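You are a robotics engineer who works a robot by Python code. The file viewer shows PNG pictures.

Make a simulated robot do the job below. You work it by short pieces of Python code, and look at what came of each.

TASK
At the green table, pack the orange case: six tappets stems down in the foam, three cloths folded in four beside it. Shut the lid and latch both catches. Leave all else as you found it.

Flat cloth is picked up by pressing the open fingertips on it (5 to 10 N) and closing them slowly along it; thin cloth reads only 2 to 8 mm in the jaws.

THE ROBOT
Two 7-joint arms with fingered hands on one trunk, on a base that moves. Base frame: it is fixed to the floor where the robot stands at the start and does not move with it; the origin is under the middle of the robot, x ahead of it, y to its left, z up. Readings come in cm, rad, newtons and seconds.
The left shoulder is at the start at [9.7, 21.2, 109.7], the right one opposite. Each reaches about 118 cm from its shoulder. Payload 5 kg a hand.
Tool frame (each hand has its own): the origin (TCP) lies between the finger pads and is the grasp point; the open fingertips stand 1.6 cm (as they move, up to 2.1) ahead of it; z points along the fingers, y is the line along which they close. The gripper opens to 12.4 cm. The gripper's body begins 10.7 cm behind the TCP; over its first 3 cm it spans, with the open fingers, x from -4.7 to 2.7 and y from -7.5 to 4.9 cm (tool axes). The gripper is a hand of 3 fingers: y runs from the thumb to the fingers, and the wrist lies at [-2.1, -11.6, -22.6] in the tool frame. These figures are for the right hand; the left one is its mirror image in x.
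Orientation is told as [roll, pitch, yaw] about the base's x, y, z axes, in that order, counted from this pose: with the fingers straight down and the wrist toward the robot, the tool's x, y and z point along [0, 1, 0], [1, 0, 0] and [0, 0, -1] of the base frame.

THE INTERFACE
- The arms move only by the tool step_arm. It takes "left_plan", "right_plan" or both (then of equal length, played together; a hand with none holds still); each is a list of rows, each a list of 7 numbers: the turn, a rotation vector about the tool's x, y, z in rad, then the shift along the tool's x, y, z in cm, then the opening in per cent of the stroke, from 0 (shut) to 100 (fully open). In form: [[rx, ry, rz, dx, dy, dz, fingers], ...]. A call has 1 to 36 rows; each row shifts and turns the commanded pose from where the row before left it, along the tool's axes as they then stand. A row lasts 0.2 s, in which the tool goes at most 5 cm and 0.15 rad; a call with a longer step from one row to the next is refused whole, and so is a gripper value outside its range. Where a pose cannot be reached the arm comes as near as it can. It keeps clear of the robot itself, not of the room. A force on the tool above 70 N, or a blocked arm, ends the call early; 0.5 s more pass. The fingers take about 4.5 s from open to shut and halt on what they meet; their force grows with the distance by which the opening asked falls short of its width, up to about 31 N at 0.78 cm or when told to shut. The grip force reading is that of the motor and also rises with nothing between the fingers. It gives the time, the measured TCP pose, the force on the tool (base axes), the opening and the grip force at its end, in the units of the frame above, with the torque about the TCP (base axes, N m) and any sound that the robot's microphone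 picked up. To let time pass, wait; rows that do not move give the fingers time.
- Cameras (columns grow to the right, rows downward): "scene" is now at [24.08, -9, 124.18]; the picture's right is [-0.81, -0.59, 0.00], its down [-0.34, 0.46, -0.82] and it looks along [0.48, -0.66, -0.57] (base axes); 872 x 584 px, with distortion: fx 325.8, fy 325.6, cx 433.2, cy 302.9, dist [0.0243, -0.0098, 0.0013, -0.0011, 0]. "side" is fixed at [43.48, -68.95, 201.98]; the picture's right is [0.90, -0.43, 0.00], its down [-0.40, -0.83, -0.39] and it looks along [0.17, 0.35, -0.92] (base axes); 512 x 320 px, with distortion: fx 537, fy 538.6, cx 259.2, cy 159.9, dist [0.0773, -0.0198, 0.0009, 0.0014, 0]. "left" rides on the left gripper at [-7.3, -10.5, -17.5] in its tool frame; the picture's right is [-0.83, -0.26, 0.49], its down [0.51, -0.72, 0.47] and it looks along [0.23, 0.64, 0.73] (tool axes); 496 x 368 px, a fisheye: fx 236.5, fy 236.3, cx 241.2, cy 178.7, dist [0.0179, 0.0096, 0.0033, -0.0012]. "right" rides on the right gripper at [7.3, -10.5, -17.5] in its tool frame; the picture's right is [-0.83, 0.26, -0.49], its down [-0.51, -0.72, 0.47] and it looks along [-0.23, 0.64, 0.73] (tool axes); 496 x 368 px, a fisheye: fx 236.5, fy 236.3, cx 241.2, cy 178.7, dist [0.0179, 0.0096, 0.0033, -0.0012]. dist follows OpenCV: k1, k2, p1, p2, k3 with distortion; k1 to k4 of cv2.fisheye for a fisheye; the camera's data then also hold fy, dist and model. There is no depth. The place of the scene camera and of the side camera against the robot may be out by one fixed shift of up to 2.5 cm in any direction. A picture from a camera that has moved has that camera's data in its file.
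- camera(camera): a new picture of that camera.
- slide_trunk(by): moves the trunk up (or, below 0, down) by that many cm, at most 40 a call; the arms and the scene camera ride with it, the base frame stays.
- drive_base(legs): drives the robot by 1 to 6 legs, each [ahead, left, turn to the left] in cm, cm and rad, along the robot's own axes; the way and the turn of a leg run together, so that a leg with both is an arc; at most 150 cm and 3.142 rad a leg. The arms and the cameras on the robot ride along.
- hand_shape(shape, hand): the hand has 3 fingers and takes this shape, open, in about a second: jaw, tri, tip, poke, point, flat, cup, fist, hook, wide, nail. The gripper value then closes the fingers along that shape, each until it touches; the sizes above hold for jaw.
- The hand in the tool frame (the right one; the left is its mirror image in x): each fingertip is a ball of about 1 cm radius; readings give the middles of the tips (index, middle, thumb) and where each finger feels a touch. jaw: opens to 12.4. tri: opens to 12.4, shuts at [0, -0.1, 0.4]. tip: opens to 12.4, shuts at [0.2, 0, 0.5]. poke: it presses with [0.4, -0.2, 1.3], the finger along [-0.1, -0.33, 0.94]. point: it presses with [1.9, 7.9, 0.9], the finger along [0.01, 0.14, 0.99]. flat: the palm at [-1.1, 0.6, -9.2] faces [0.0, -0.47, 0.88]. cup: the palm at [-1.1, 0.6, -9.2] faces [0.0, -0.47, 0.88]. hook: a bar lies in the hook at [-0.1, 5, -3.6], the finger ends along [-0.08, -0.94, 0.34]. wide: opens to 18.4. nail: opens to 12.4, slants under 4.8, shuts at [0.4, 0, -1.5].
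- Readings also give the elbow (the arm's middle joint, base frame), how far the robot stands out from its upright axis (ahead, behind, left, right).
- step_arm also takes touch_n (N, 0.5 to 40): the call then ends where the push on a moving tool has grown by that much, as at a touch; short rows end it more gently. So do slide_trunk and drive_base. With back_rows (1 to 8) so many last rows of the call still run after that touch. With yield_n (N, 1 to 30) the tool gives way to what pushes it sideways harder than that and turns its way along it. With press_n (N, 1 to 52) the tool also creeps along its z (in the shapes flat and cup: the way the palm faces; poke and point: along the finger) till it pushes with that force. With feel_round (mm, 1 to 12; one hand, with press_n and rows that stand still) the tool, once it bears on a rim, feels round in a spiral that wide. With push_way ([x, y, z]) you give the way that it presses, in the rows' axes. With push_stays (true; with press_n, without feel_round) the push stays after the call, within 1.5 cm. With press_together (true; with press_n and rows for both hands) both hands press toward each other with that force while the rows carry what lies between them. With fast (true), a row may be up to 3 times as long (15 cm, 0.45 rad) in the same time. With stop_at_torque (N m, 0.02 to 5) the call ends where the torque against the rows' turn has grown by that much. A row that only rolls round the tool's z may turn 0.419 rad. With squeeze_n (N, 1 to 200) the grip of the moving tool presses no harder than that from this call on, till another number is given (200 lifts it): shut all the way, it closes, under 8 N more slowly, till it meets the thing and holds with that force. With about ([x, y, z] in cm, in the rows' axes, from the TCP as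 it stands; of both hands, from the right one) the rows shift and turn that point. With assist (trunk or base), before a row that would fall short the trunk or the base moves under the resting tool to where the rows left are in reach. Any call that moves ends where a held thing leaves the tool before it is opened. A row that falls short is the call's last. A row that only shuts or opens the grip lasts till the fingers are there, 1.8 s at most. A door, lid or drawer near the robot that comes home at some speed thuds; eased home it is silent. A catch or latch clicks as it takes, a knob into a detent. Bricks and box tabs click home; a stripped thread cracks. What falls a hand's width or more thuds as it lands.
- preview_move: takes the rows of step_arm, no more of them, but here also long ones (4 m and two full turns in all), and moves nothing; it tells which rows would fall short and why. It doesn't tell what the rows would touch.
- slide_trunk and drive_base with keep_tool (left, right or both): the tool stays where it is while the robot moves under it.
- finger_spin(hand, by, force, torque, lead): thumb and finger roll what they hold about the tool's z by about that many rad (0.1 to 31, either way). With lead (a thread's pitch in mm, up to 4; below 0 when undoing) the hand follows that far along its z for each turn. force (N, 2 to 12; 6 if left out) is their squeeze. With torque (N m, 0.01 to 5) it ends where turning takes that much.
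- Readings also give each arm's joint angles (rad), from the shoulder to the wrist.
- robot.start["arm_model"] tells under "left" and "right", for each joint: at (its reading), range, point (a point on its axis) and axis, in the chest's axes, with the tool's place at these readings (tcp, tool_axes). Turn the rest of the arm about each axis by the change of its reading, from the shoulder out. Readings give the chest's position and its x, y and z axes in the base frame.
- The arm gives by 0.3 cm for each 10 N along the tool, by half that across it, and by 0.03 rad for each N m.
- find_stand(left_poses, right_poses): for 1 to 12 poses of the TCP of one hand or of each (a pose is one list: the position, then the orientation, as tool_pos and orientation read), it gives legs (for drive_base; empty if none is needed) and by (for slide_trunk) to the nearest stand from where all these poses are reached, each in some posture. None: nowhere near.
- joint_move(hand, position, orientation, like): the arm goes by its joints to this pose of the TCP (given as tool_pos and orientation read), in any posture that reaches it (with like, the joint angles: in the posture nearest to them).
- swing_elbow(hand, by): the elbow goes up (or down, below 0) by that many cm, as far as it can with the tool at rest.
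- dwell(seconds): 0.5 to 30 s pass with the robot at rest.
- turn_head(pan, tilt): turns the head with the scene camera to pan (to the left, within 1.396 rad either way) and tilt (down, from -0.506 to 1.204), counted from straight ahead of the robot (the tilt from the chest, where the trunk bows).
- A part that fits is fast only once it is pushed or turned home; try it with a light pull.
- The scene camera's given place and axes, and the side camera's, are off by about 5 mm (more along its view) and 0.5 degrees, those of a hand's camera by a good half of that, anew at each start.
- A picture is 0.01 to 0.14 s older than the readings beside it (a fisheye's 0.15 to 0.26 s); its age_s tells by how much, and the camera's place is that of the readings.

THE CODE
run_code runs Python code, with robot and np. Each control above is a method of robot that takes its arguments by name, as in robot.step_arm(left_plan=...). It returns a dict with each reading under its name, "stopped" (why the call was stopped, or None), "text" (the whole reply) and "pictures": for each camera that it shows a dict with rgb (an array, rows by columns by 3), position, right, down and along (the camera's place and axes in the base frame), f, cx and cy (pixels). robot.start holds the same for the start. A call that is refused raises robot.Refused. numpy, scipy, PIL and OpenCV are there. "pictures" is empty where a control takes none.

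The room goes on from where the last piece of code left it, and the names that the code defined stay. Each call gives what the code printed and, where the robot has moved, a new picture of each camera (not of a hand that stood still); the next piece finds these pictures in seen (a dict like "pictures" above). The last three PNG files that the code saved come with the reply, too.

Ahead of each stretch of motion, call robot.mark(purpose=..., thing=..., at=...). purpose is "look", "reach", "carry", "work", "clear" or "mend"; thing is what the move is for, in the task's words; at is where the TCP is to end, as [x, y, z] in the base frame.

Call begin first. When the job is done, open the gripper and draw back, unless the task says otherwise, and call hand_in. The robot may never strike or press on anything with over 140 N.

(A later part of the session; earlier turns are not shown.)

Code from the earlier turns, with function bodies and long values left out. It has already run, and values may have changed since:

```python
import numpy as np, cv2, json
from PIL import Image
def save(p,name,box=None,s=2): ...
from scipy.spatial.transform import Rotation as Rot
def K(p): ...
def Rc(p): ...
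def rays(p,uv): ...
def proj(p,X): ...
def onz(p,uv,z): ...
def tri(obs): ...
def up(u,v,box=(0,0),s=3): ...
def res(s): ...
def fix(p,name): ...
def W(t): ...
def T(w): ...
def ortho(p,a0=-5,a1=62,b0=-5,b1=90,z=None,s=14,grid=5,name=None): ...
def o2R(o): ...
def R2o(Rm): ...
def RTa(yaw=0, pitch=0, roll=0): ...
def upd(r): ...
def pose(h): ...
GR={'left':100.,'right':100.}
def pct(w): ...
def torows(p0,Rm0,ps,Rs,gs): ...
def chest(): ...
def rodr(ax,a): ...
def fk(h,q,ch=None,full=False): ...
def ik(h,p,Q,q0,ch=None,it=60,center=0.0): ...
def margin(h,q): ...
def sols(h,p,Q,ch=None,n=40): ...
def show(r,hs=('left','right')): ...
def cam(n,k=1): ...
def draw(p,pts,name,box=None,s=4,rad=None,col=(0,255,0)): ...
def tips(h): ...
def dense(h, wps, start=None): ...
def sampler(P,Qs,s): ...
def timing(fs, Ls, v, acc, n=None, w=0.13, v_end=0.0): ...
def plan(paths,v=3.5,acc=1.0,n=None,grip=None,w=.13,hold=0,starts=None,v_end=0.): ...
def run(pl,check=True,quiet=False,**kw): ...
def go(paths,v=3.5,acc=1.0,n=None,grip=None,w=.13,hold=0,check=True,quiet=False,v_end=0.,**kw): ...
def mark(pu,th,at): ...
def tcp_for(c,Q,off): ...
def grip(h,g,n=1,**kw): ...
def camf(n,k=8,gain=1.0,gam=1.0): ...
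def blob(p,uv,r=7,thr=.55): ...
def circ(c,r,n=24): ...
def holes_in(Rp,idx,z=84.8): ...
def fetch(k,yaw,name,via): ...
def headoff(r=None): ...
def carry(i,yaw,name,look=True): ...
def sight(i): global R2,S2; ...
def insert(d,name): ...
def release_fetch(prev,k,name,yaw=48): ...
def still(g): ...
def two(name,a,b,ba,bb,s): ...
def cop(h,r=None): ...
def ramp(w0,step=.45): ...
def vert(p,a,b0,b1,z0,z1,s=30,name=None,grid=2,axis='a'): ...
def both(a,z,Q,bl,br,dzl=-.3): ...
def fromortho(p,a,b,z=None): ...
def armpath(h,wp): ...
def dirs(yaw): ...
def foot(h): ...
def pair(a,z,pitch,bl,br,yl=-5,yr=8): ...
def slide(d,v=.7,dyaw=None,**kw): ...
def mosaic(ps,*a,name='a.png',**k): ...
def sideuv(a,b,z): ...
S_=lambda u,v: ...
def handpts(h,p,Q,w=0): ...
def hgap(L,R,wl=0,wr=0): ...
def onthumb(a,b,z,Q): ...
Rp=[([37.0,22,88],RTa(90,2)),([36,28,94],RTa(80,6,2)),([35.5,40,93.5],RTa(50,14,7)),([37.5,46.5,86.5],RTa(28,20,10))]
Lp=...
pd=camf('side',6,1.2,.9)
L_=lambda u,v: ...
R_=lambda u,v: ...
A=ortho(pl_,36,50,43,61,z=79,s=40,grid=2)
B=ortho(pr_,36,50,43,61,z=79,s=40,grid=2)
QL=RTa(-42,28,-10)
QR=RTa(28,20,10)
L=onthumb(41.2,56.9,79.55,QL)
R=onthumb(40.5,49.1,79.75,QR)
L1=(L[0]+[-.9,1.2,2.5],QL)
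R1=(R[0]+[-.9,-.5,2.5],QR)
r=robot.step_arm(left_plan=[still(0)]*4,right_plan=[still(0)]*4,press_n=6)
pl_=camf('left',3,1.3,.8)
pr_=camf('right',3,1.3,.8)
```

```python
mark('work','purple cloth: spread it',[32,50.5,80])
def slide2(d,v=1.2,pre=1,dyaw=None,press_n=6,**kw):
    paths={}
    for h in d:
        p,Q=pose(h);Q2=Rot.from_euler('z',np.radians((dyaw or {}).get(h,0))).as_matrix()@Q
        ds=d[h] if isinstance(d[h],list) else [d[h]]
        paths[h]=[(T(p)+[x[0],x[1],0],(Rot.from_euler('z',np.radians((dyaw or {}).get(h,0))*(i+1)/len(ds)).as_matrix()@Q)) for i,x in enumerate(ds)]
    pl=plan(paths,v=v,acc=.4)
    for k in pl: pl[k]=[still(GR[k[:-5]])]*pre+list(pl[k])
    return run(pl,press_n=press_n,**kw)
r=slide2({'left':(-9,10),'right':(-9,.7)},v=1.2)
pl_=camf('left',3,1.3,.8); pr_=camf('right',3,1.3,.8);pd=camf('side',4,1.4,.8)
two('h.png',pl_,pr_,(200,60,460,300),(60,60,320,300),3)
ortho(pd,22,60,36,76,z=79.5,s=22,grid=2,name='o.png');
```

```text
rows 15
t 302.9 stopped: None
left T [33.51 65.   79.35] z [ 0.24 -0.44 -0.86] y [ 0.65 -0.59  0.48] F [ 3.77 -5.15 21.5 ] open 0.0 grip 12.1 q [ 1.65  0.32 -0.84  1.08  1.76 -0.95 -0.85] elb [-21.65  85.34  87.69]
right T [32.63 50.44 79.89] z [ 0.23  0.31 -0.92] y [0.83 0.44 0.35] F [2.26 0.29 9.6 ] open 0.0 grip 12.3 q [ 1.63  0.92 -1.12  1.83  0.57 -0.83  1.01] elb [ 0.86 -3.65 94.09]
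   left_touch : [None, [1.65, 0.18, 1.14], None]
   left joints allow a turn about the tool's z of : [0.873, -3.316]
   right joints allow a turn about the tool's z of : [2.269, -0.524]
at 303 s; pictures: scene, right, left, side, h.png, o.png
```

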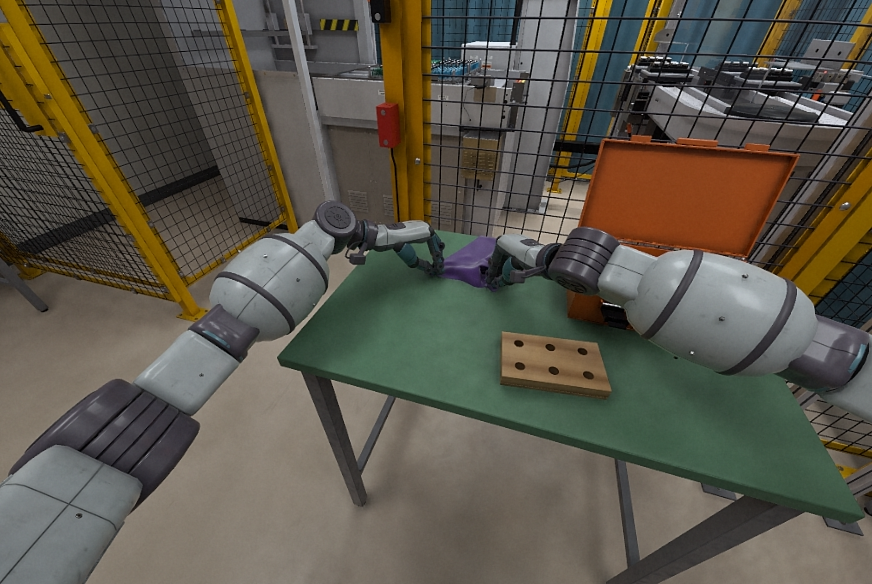

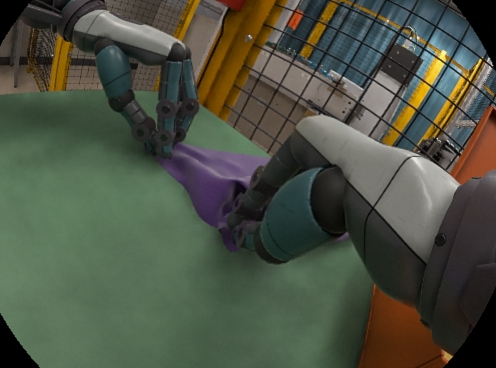

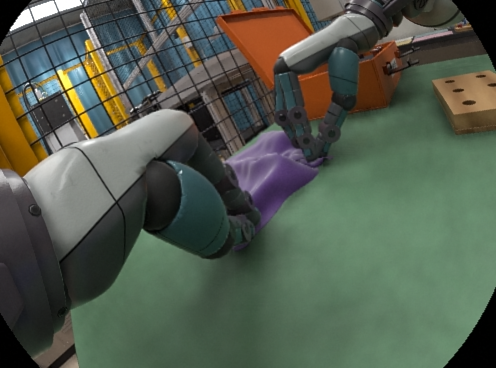

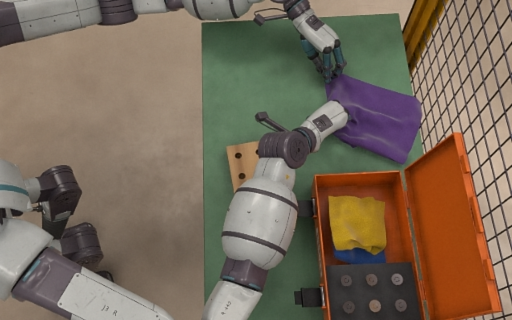

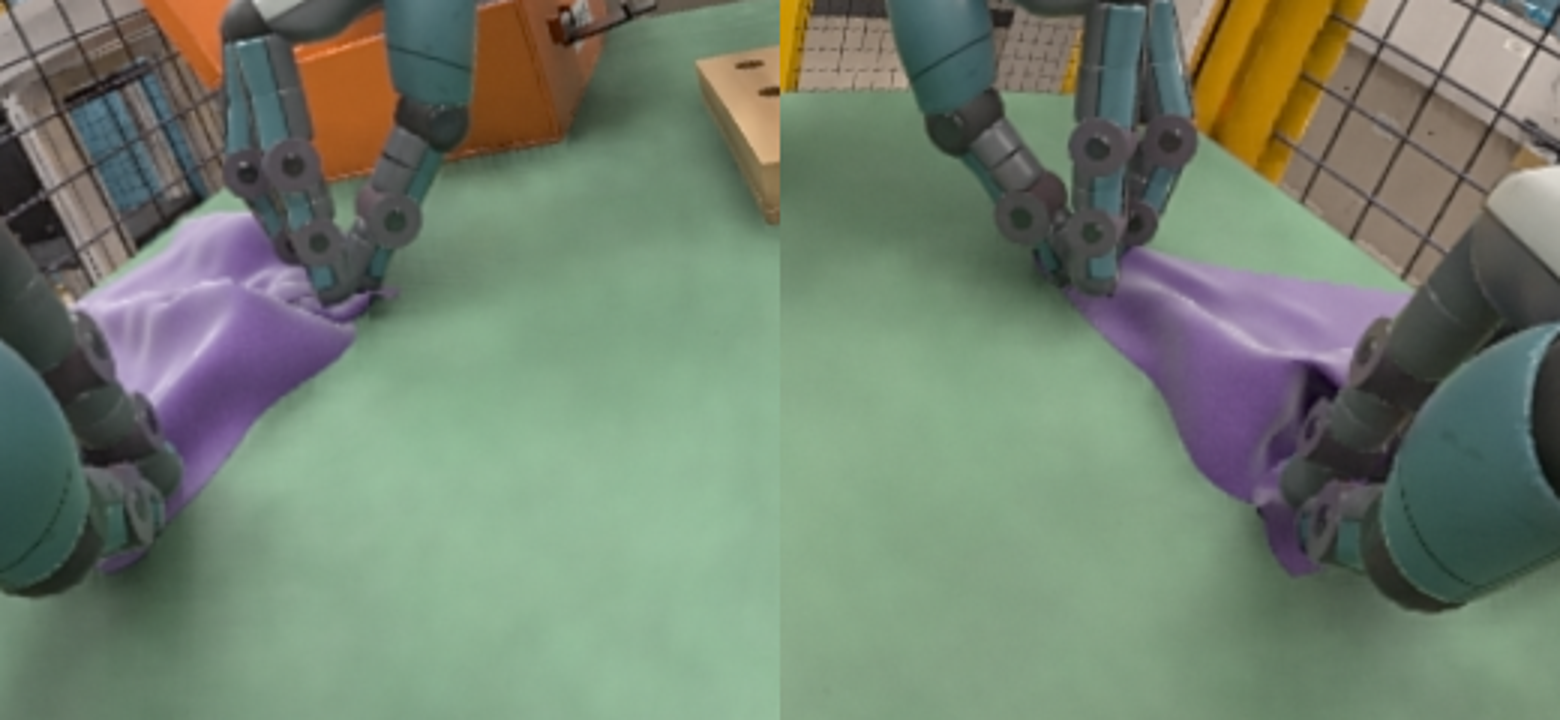

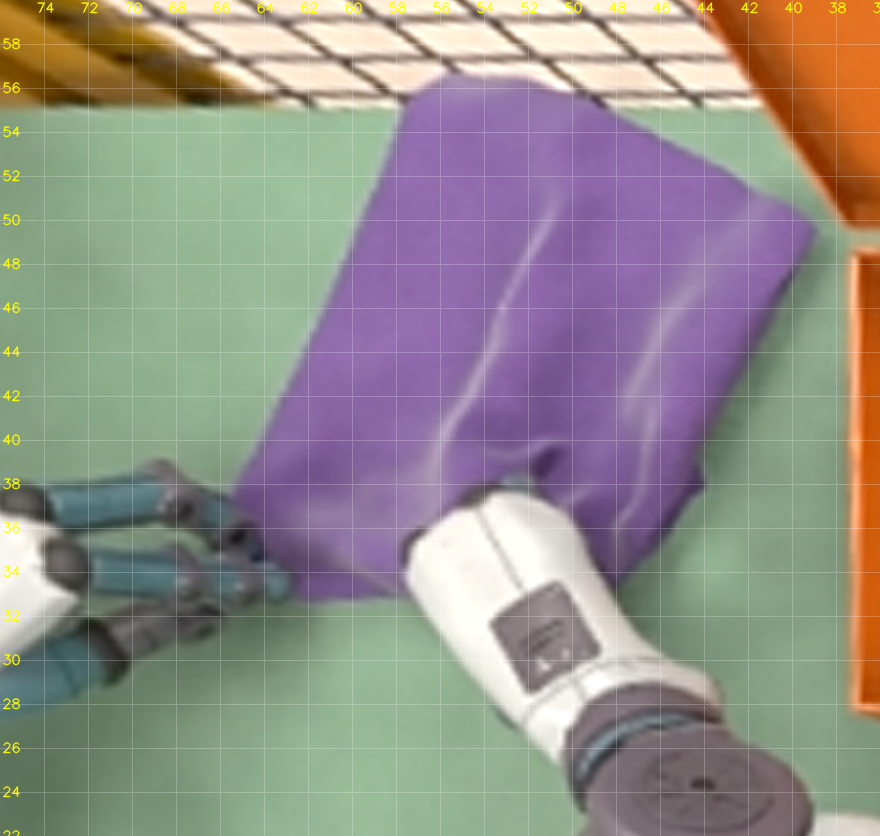

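```python
pL,QL_=pose('left');pR,QR_=pose('right')
armpath('left',[(T(pL)+[-8,6,0],QL_),(T(pL)+[-16,10.5,0],QL_)]);armpath('right',[(T(pR)+[-8,1.5,0],QR_),(T(pR)+[-15,2.6,0],QR_)])
mark('work','purple cloth: spread it',[17.6,53,80])
r=slide2({'left':(-16,10.3),'right':(-15,2.6)},v=1.3,pre=1,press_n=5.5)
pl_=camf('left',3,1.3,.8); pr_=camf('right',3,1.3,.8);pd=camf('side',4,1.4,.8)
two('h.png',pl_,pr_,(200,60,460,300),(60,60,320,300),3)
ortho(pd,8,50,38,84,z=79.5,s=20,grid=2,name='o.png');
```

```text
[25.51 71.   79.35] [ 1.55  0.51 -0.8   1.3   1.79 -0.97 -0.81] 0.0 elb [-29.65  91.29  86.02] wrist [14.06 89.21 92.94]
[17.51 75.5  79.35] [ 1.45  0.67 -0.74  1.49  1.85 -0.98 -0.8 ] 0.001 elb [-37.57  95.62  85.36] wrist [ 6.04 93.71 92.93]
[24.63 51.94 79.89] [ 1.57  0.93 -1.11  2.03  0.45 -0.96  1.14] 0.0 elb [-0.43 -4.64 92.99] wrist [10.96 38.05 96.26]
[17.63 53.04 79.89] [ 1.53  0.93 -1.12  2.18  0.36 -1.09  1.23] 0.0 elb [-1.02 -4.63 91.7 ] wrist [ 3.96 39.15 96.25]
rows 19
t 307.1 stopped: None
left T [17.59 75.25 79.36] z [ 0.25 -0.44 -0.86] y [ 0.65 -0.59  0.48] F [ 5.05 -5.37 20.  ] open 0.0 grip 11.9 q [ 1.43  0.66 -0.7   1.49  1.82 -1.   -0.79] elb [-37.19  95.09  84.42]
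right T [17.74 53.01 79.88] z [ 0.23  0.31 -0.92] y [0.83 0.44 0.35] F [ 1.92  1.88 10.4 ] open 0.0 grip 11.7 q [ 1.49  0.92 -1.07  2.18  0.36 -1.1   1.21] elb [-1.11 -4.37 90.7 ]
   left_touch : [None, [1.8, 0.22, 1.29], None]
   left joints allow a turn about the tool's z of : [2.443, -3.316]
   right joints allow a turn about the tool's z of : [1.745, -4.189]
at 307 s; pictures: scene, right, left, side, h.png, o.png
```

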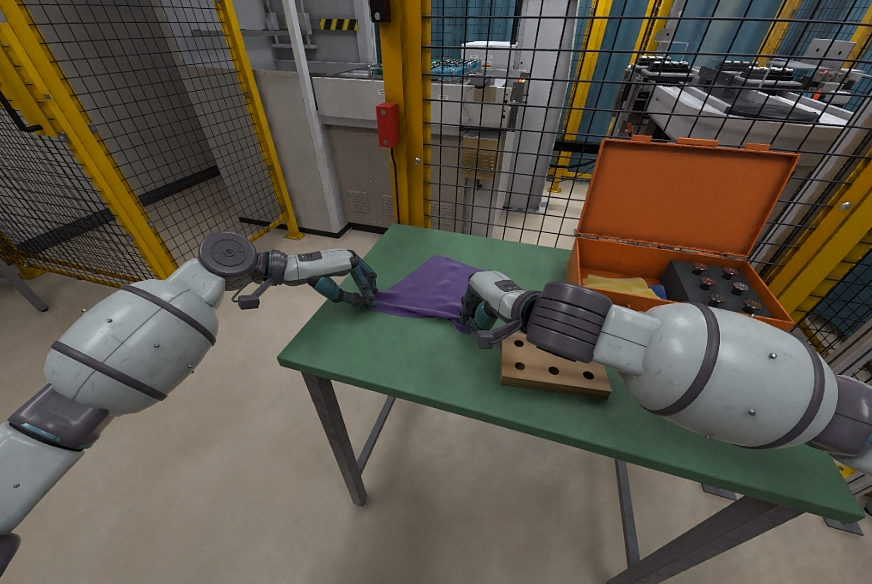

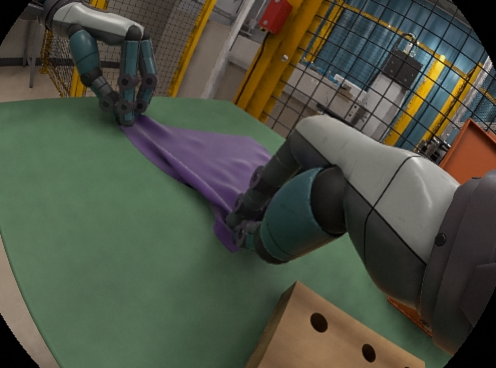

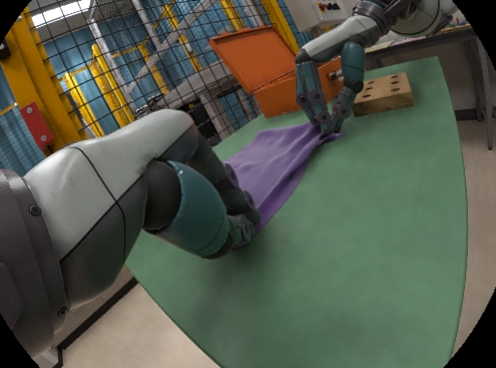

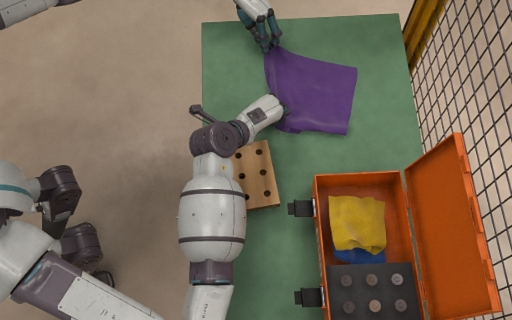

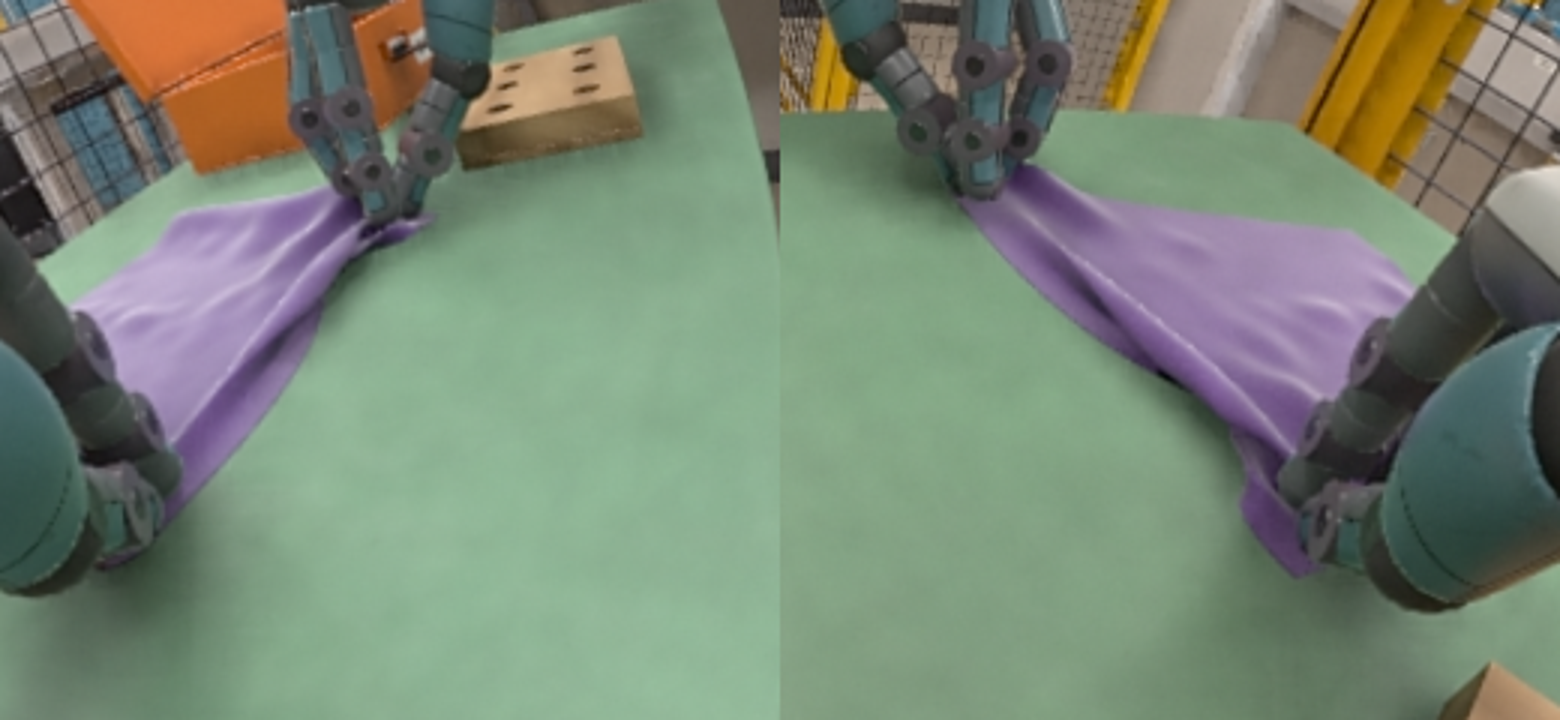

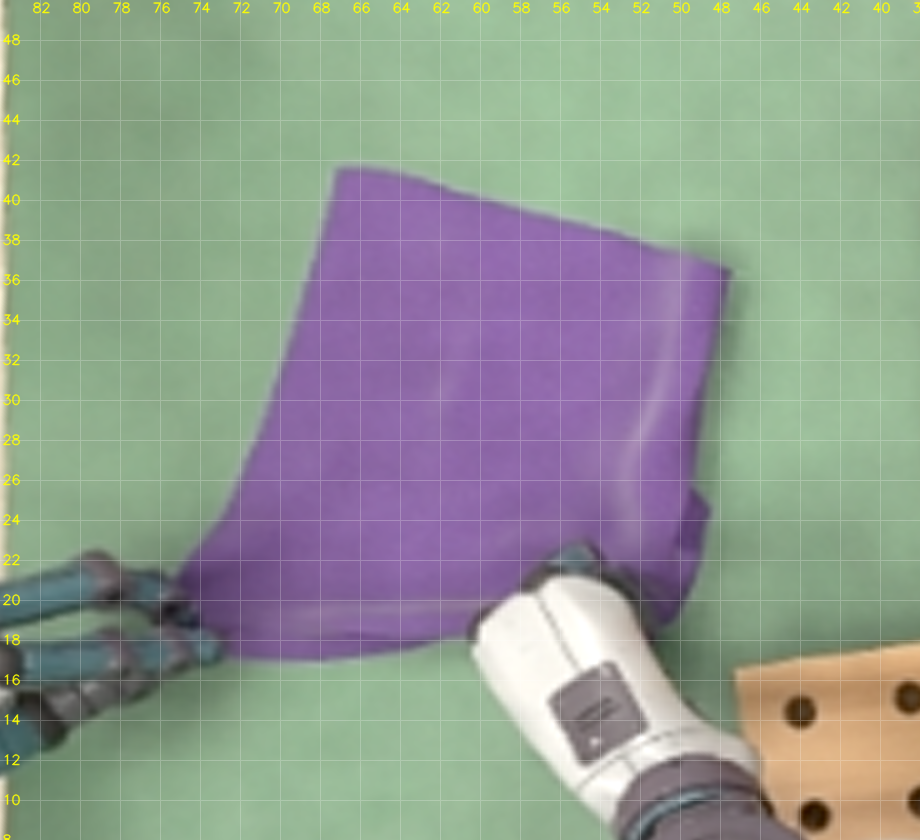

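```python
pR,QR_=pose('right');th=T(tips('right'))[2];print(th)
Q2=RTa(26,27,5);off=np.array([0,-2.3,.36])
p2=tcp_for(th+[-.6,.1,0],Q2,off);print(p2)
pL,QL_=pose('left')
mark('work','purple cloth: spread it',p2+[-4.5,2.5,0])
r=go({'right':[(p2,Q2)],'left':[(T(pL)+[0,0,.15],QL_)]},v=.6,acc=.4,n=3,grip={'right':lambda u:pct(2.5*u)},press_n=5)
print(T(tips('right')))
r=slide2({'left':(-4,4.6),'right':(-4.5,2.3)},v=.9,pre=0,press_n=4.5)
print(T(tips('left'))[2],T(tips('right'))[2])
pl_=camf('left',3,1.3,.8); pr_=camf('right',3,1.3,.8);pd=camf('side',4,1.4,.8)
two('h.png',pl_,pr_,(200,60,460,300),(60,60,320,300),3)
ortho(pd,4,46,40,86,z=79.5,s=20,grid=2,name='o.png');
```

```text
[17.47 52.71 79.5 ]
[18.58 53.61 80.86]
rows 4
t 308.5 stopped: None
right T [18.54 53.75 80.6 ] z [ 0.36  0.28 -0.89] y [0.8  0.4  0.45] F [1.6 1.1 8. ] open 2.68 grip 0.1 q [ 1.48  0.87 -1.08  2.2   0.17 -1.19  1.24] elb [-0.97 -2.67 89.08]
left T [17.39 75.62 79.45] z [ 0.23 -0.44 -0.87] y [ 0.65 -0.59  0.47] F [ 0.68 -2.42 10.4 ] open 0.0 grip 12.1 q [ 1.43  0.66 -0.7   1.49  1.82 -1.01 -0.78] elb [-37.18  95.33  84.7 ]
   right_touch : [None, None, [0.66, -2.69, 1.45]]
   left joints allow a turn about the tool's z of : [2.443, -3.316]
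   right joints allow a turn about the tool's z of : [1.047, -4.712]
[[20.01 55.51 81.17]
 [21.19 53.44 81.02]
 [16.77 53.12 79.45]]
rows 9
t 310.8 stopped: None
left T [13.56 79.94 79.43] z [ 0.24 -0.44 -0.87] y [ 0.65 -0.59  0.48] F [ 3.58 -3.39 16.  ] open 0.0 grip 12.6 q [ 1.37  0.74 -0.64  1.52  1.88 -1.05 -0.83] elb [-41.11  96.96  84.7 ]
right T [14.18 56.15 80.18] z [ 0.36  0.28 -0.89] y [0.8  0.4  0.45] F [ 1.12 -0.08  6.7 ] open 1.7 grip 0.9 q [ 1.45  0.8  -1.1   2.25  0.11 -1.3   1.25] elb [-0.89  0.08 86.72]
   left_touch : [None, [1.56, 0.15, 1.03], None]
   right_touch : [None, None, [0.52, -1.63, 1.49]]
   left joints allow a turn about the tool's z of : [2.443, -3.491]
   right joints allow a turn about the tool's z of : [0.873, -5.061]
[13.6  80.12 79.12] [13.18 55.68 79.6 ]
at 311 s; pictures: scene, right, left, side, h.png, o.png
```

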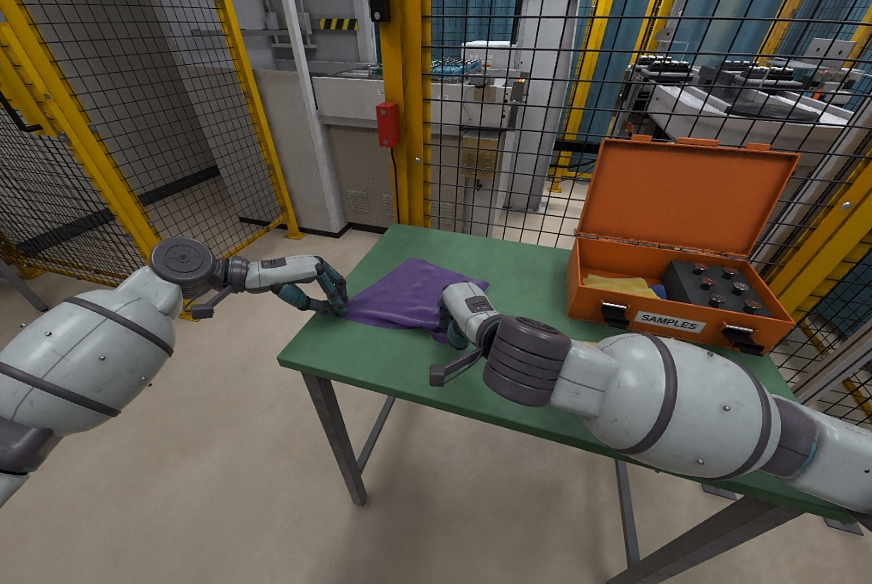

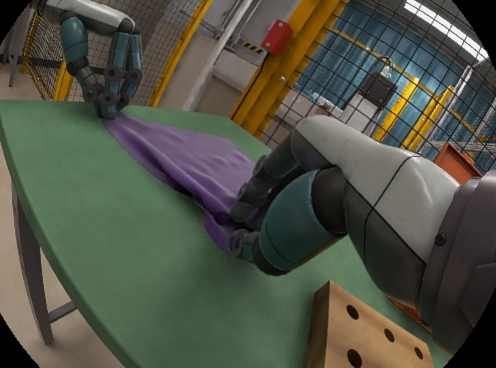

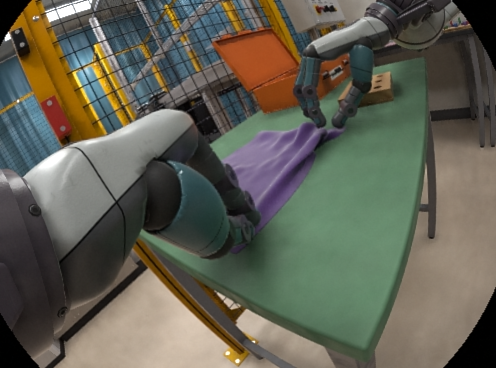

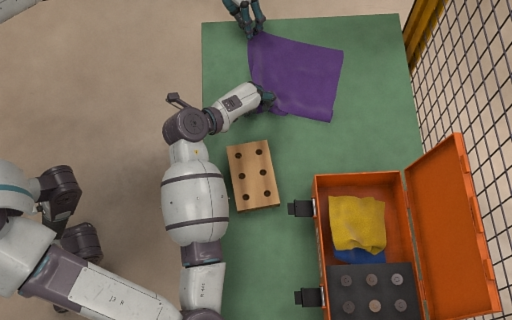

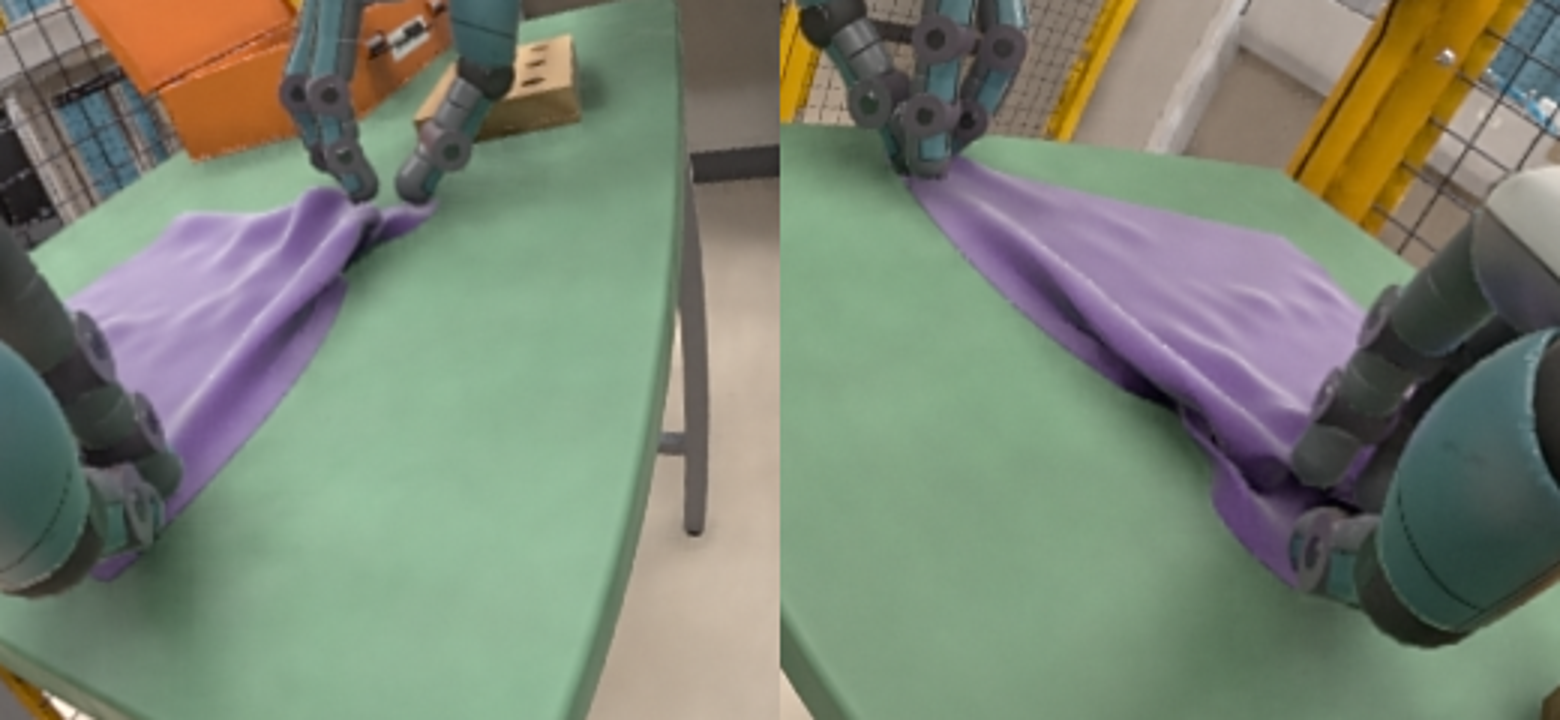

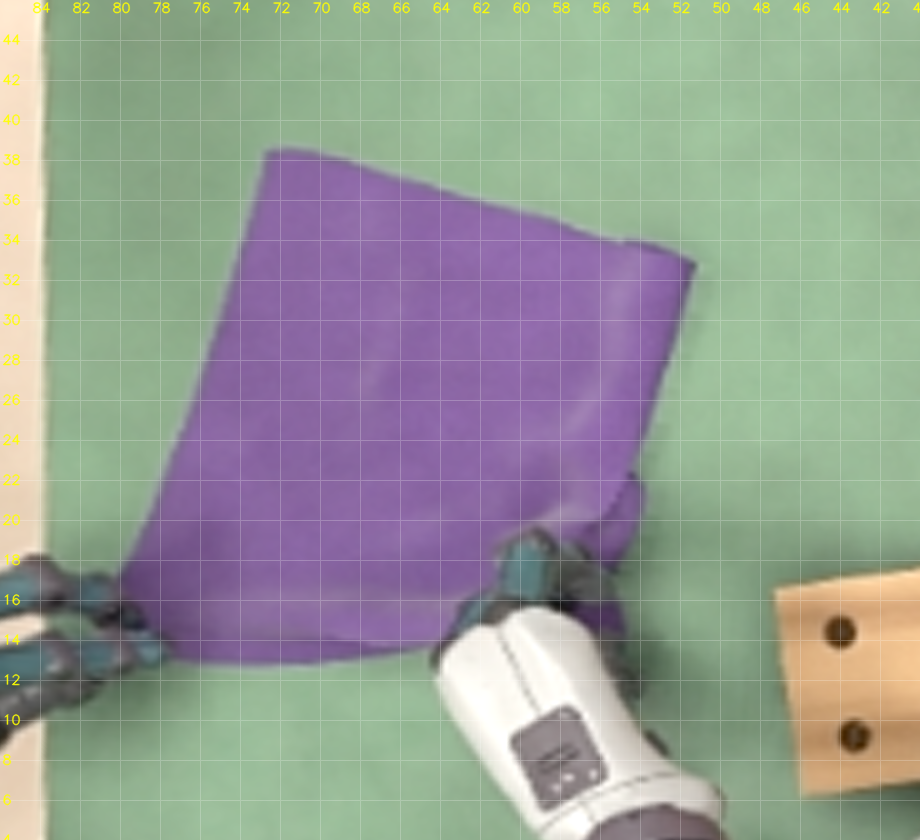

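```python
pL,QL_=pose('left');QL=RTa(-45,26,-8)
L=onthumb(35.0,71.8,79.5,QL);print(L[0])
Lp=[(T(pL)+[0.3,.3,2.5],QL_),([24,77,85],RTa(-44,27,-9)),(L[0]+[-1.2,.8,2.6],QL),L]
mark('reach','purple cloth',L[0])
r=go({'left':Lp},v=3,acc=.8)
print(T(tips('left')))
pl_=camf('left',3,1.3,.8); pr_=camf('right',3,1.3,.8);pd=camf('side',4,1.4,.8)
two('h.png',pl_,pr_,(200,60,460,340),(60,40,320,320),3)
ortho(pd,4,46,40,86,z=79,s=20,grid=2,name='o.png');
```

```text
[35.62 71.26 80.34]
rows 14
t 314.1 stopped: None
left T [35.46 71.47 79.48] z [ 0.2  -0.4  -0.89] y [ 0.64 -0.63  0.43] F [-1.79  0.66  6.6 ] open 0.0 grip 11.8 q [ 1.73  0.26 -0.77  0.83  1.76 -1.12 -1.  ] elb [-18.62  84.    91.29]
   right_touch : [None, None, [0.52, -1.56, 1.46]]
   left joints allow a turn about the tool's z of : [0.349, -2.967]
[[35.26 70.26 79.29]
 [36.94 72.06 79.05]
 [35.24 71.81 79.09]]
at 314 s; pictures: scene, left, side, h.png, o.png
```

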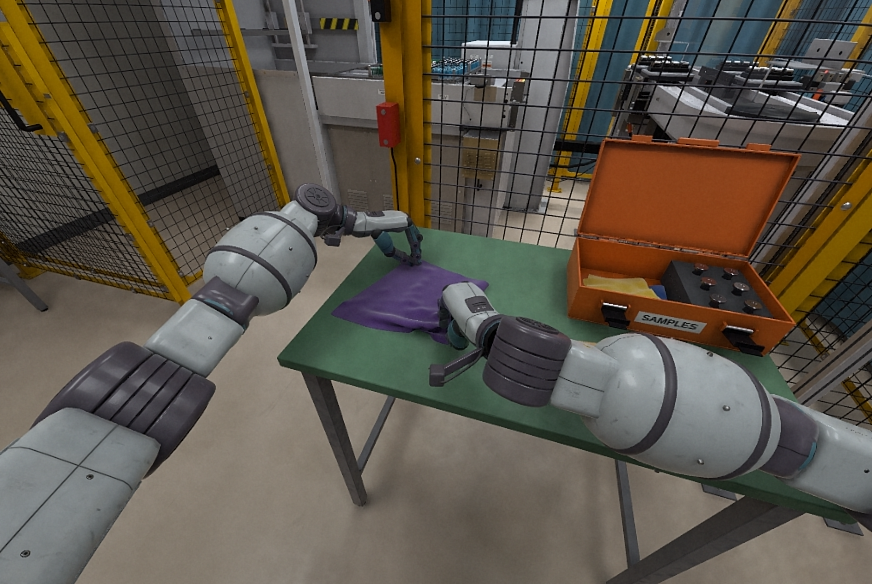

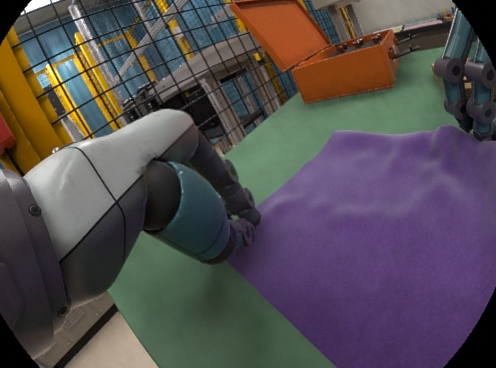

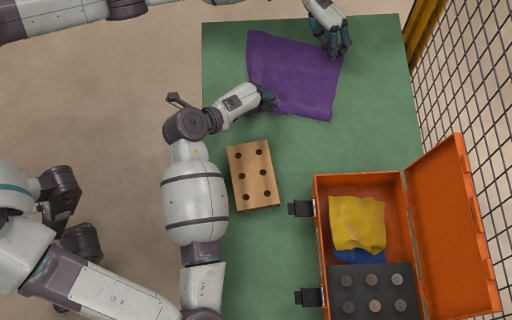

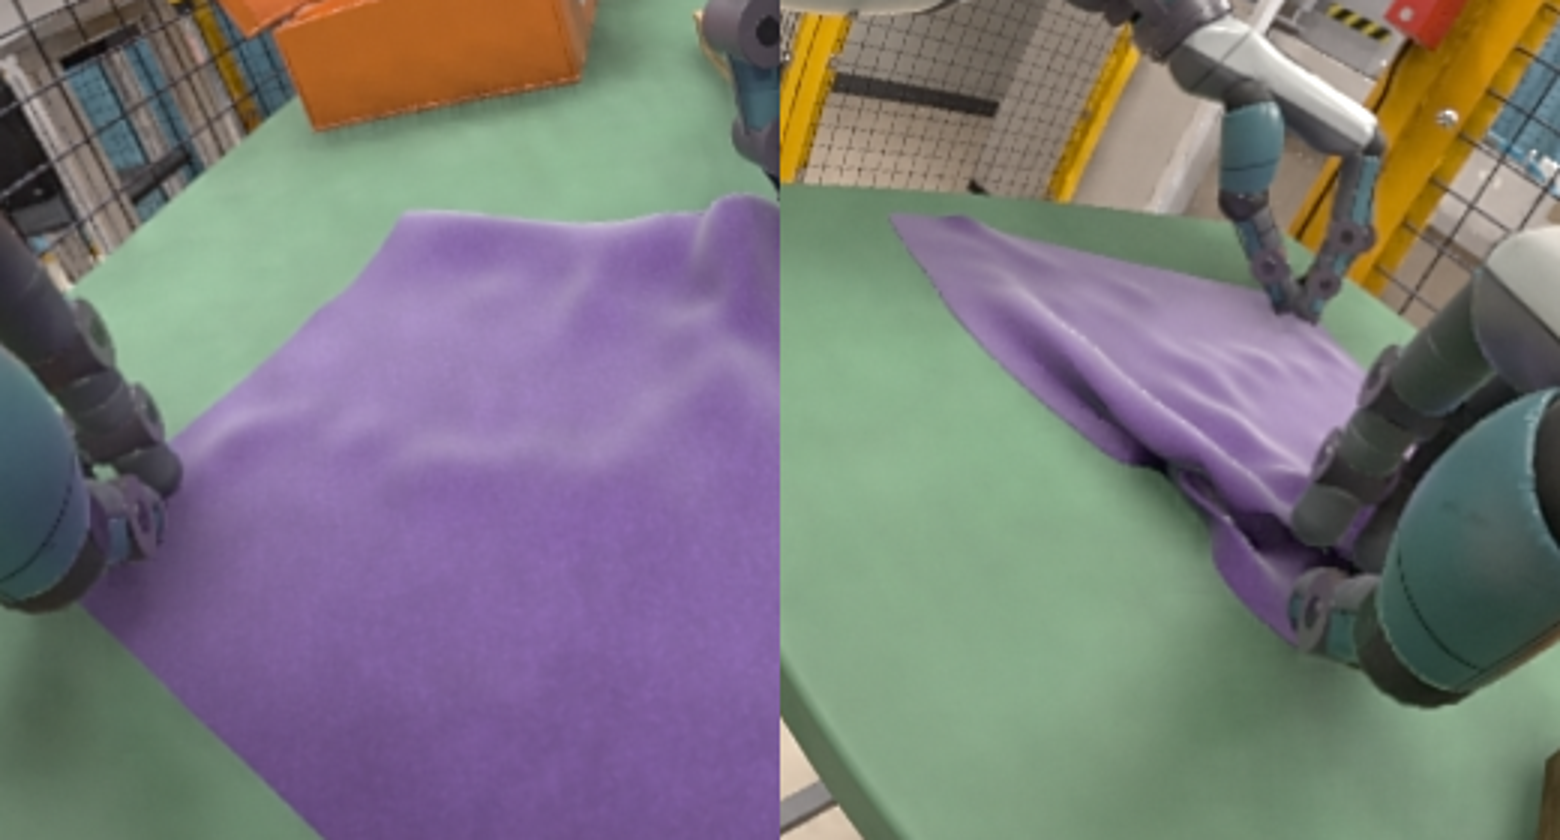

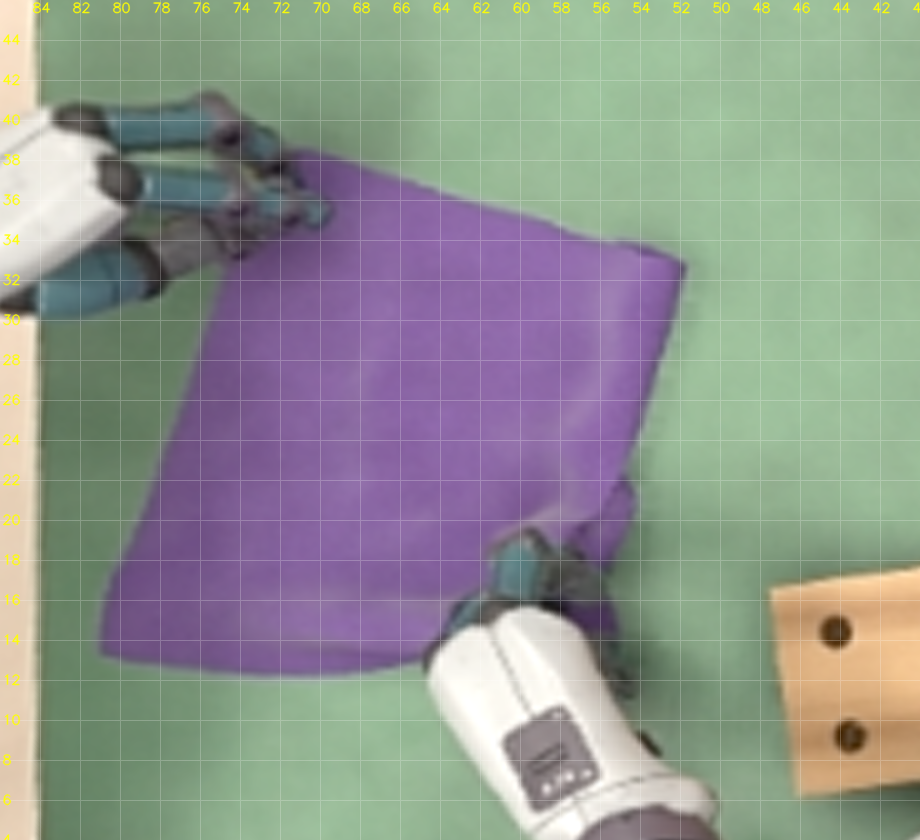

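```python
mark('work','purple cloth: spread it',[36.3,79.9,79.5])
r=slide2({'left':(.8,8.4),'right':(-.3,-.2)},v=1.0,pre=0,dyaw={'left':13},press_n=5)
print(T(tips('left'))[2],T(tips('right'))[2])
pl_=camf('left',3,1.3,.8); pr_=camf('right',3,1.3,.8);pd=camf('side',4,1.4,.8)
two('h.png',pl_,pr_,(236,60,496,340),(60,40,320,320),3)
ortho(pd,4,46,40,86,z=79,s=20,grid=2,name='o.png');
```

```text
rows 11
t 316.8 stopped: None
left T [36.39 79.39 79.44] z [ 0.29 -0.36 -0.89] y [ 0.77 -0.47  0.43] F [-0.19 -3.44 11.8 ] open 0.0 grip 12.8 q [ 1.71  0.33 -0.74  0.85  1.69 -0.99 -0.89] elb [-20.94  86.72  90.8 ]
right T [13.71 55.96 80.79] z [ 0.36  0.28 -0.89] y [0.8  0.4  0.45] F [ 2.85  2.27 14.9 ] open 2.51 grip 0.1 q [ 1.45  0.8  -1.09  2.27  0.12 -1.31  1.25] elb [-0.89 -0.17 86.78]
   right_touch : [None, None, [0.58, -2.69, 1.67]]
   left joints allow a turn about the tool's z of : [0.349, -2.793]
   right joints allow a turn about the tool's z of : [0.873, -5.061]
[36.36 79.49 79.13] [12.   55.24 79.42]
at 317 s; pictures: scene, right, left, side, h.png, o.png
```

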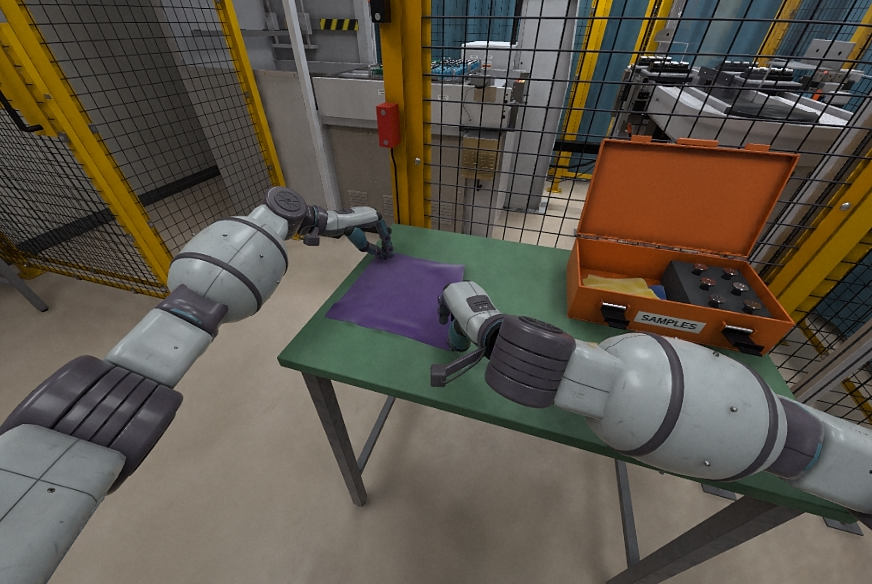

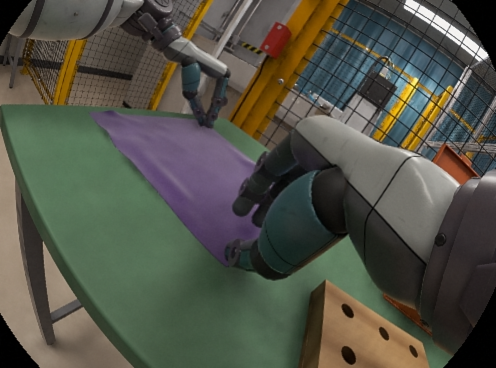

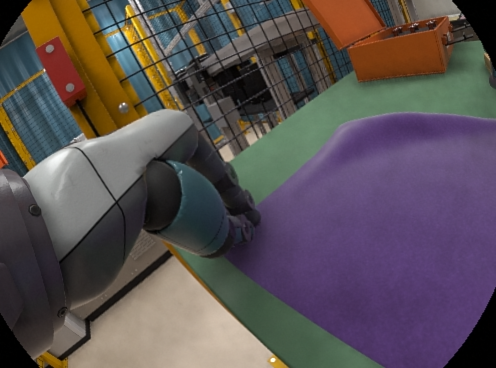

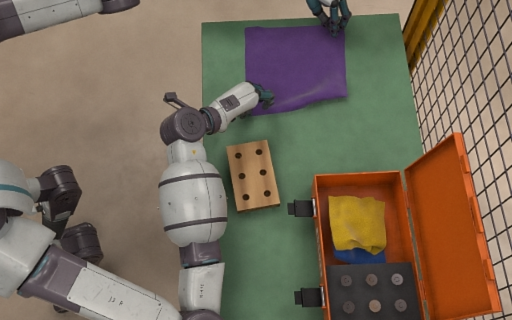

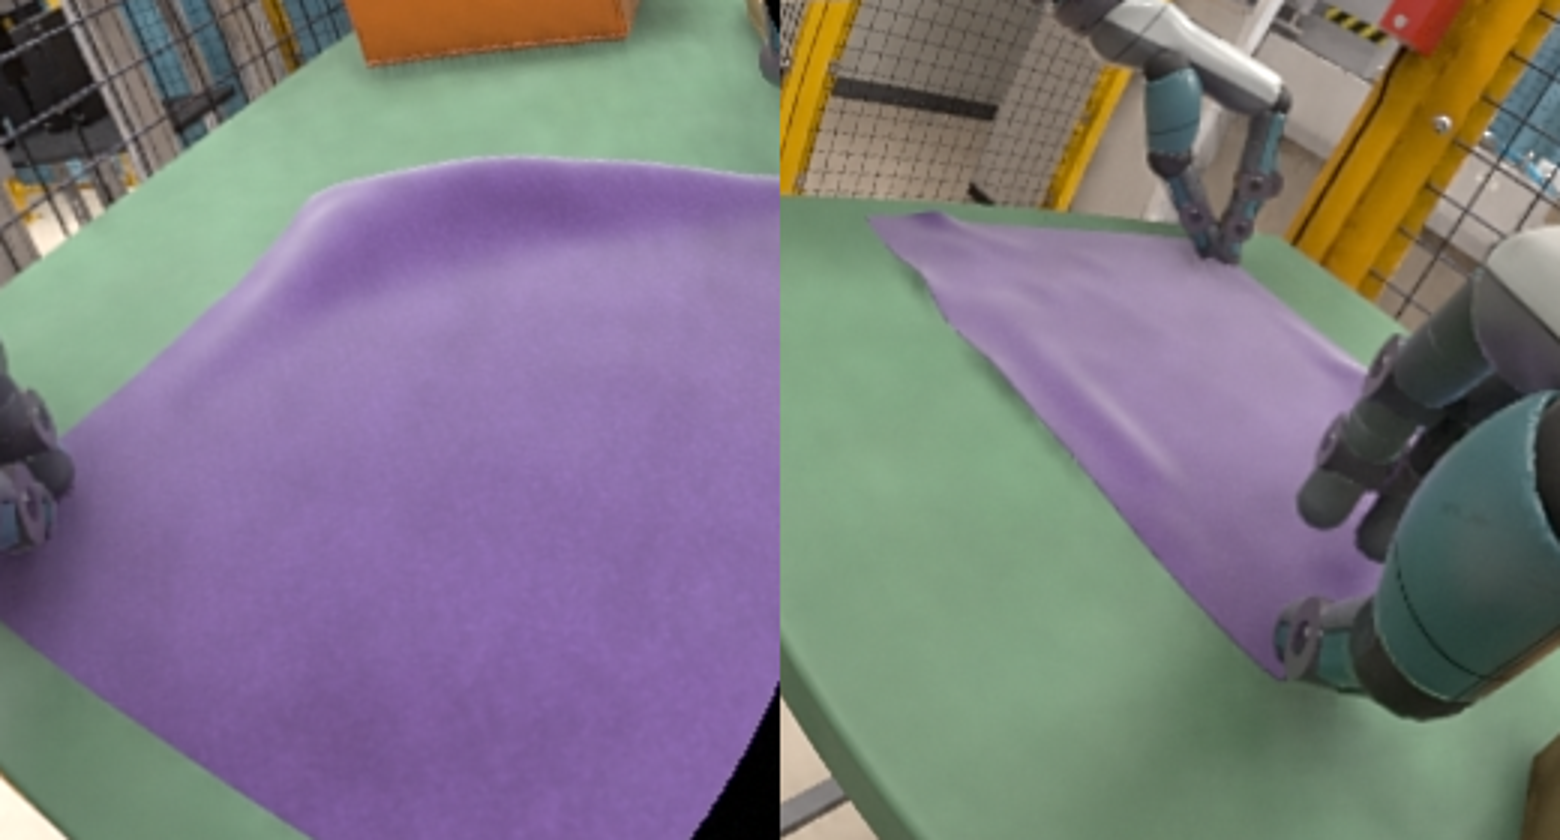

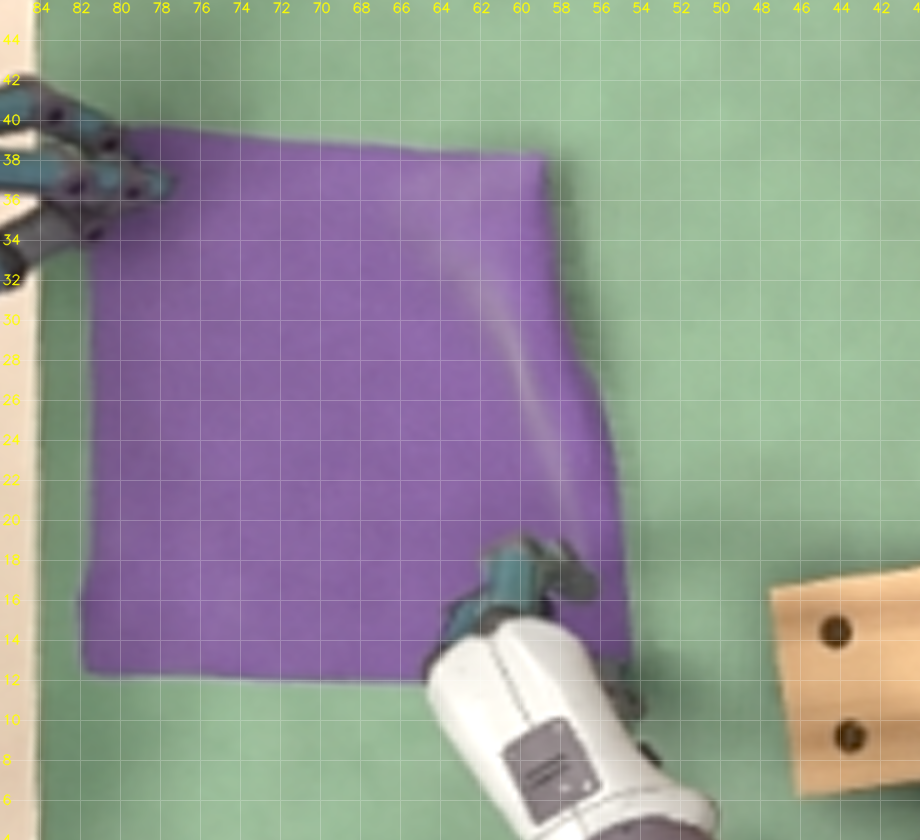

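```python
ps=camf('scene',12,1.5,.75);pl_=camf('left',8,1.5,.75);pd=camf('side',10,1.5,.75)
save(ps,'s.png',(410,245,490,305),12)
A=ortho(pl_,18,44,50,70,z=79,s=30,grid=2);B=ortho(pd,18,44,50,70,z=79,s=30,grid=2);C=ortho(ps,18,44,50,70,z=79,s=30,grid=2);Image.fromarray(np.hstack([A,B,C])).save('h.png')
print(T(pl_['position']))
```

```text
[19.09 84.63 91.41]
at 317 s; pictures: s.png, h.png
```

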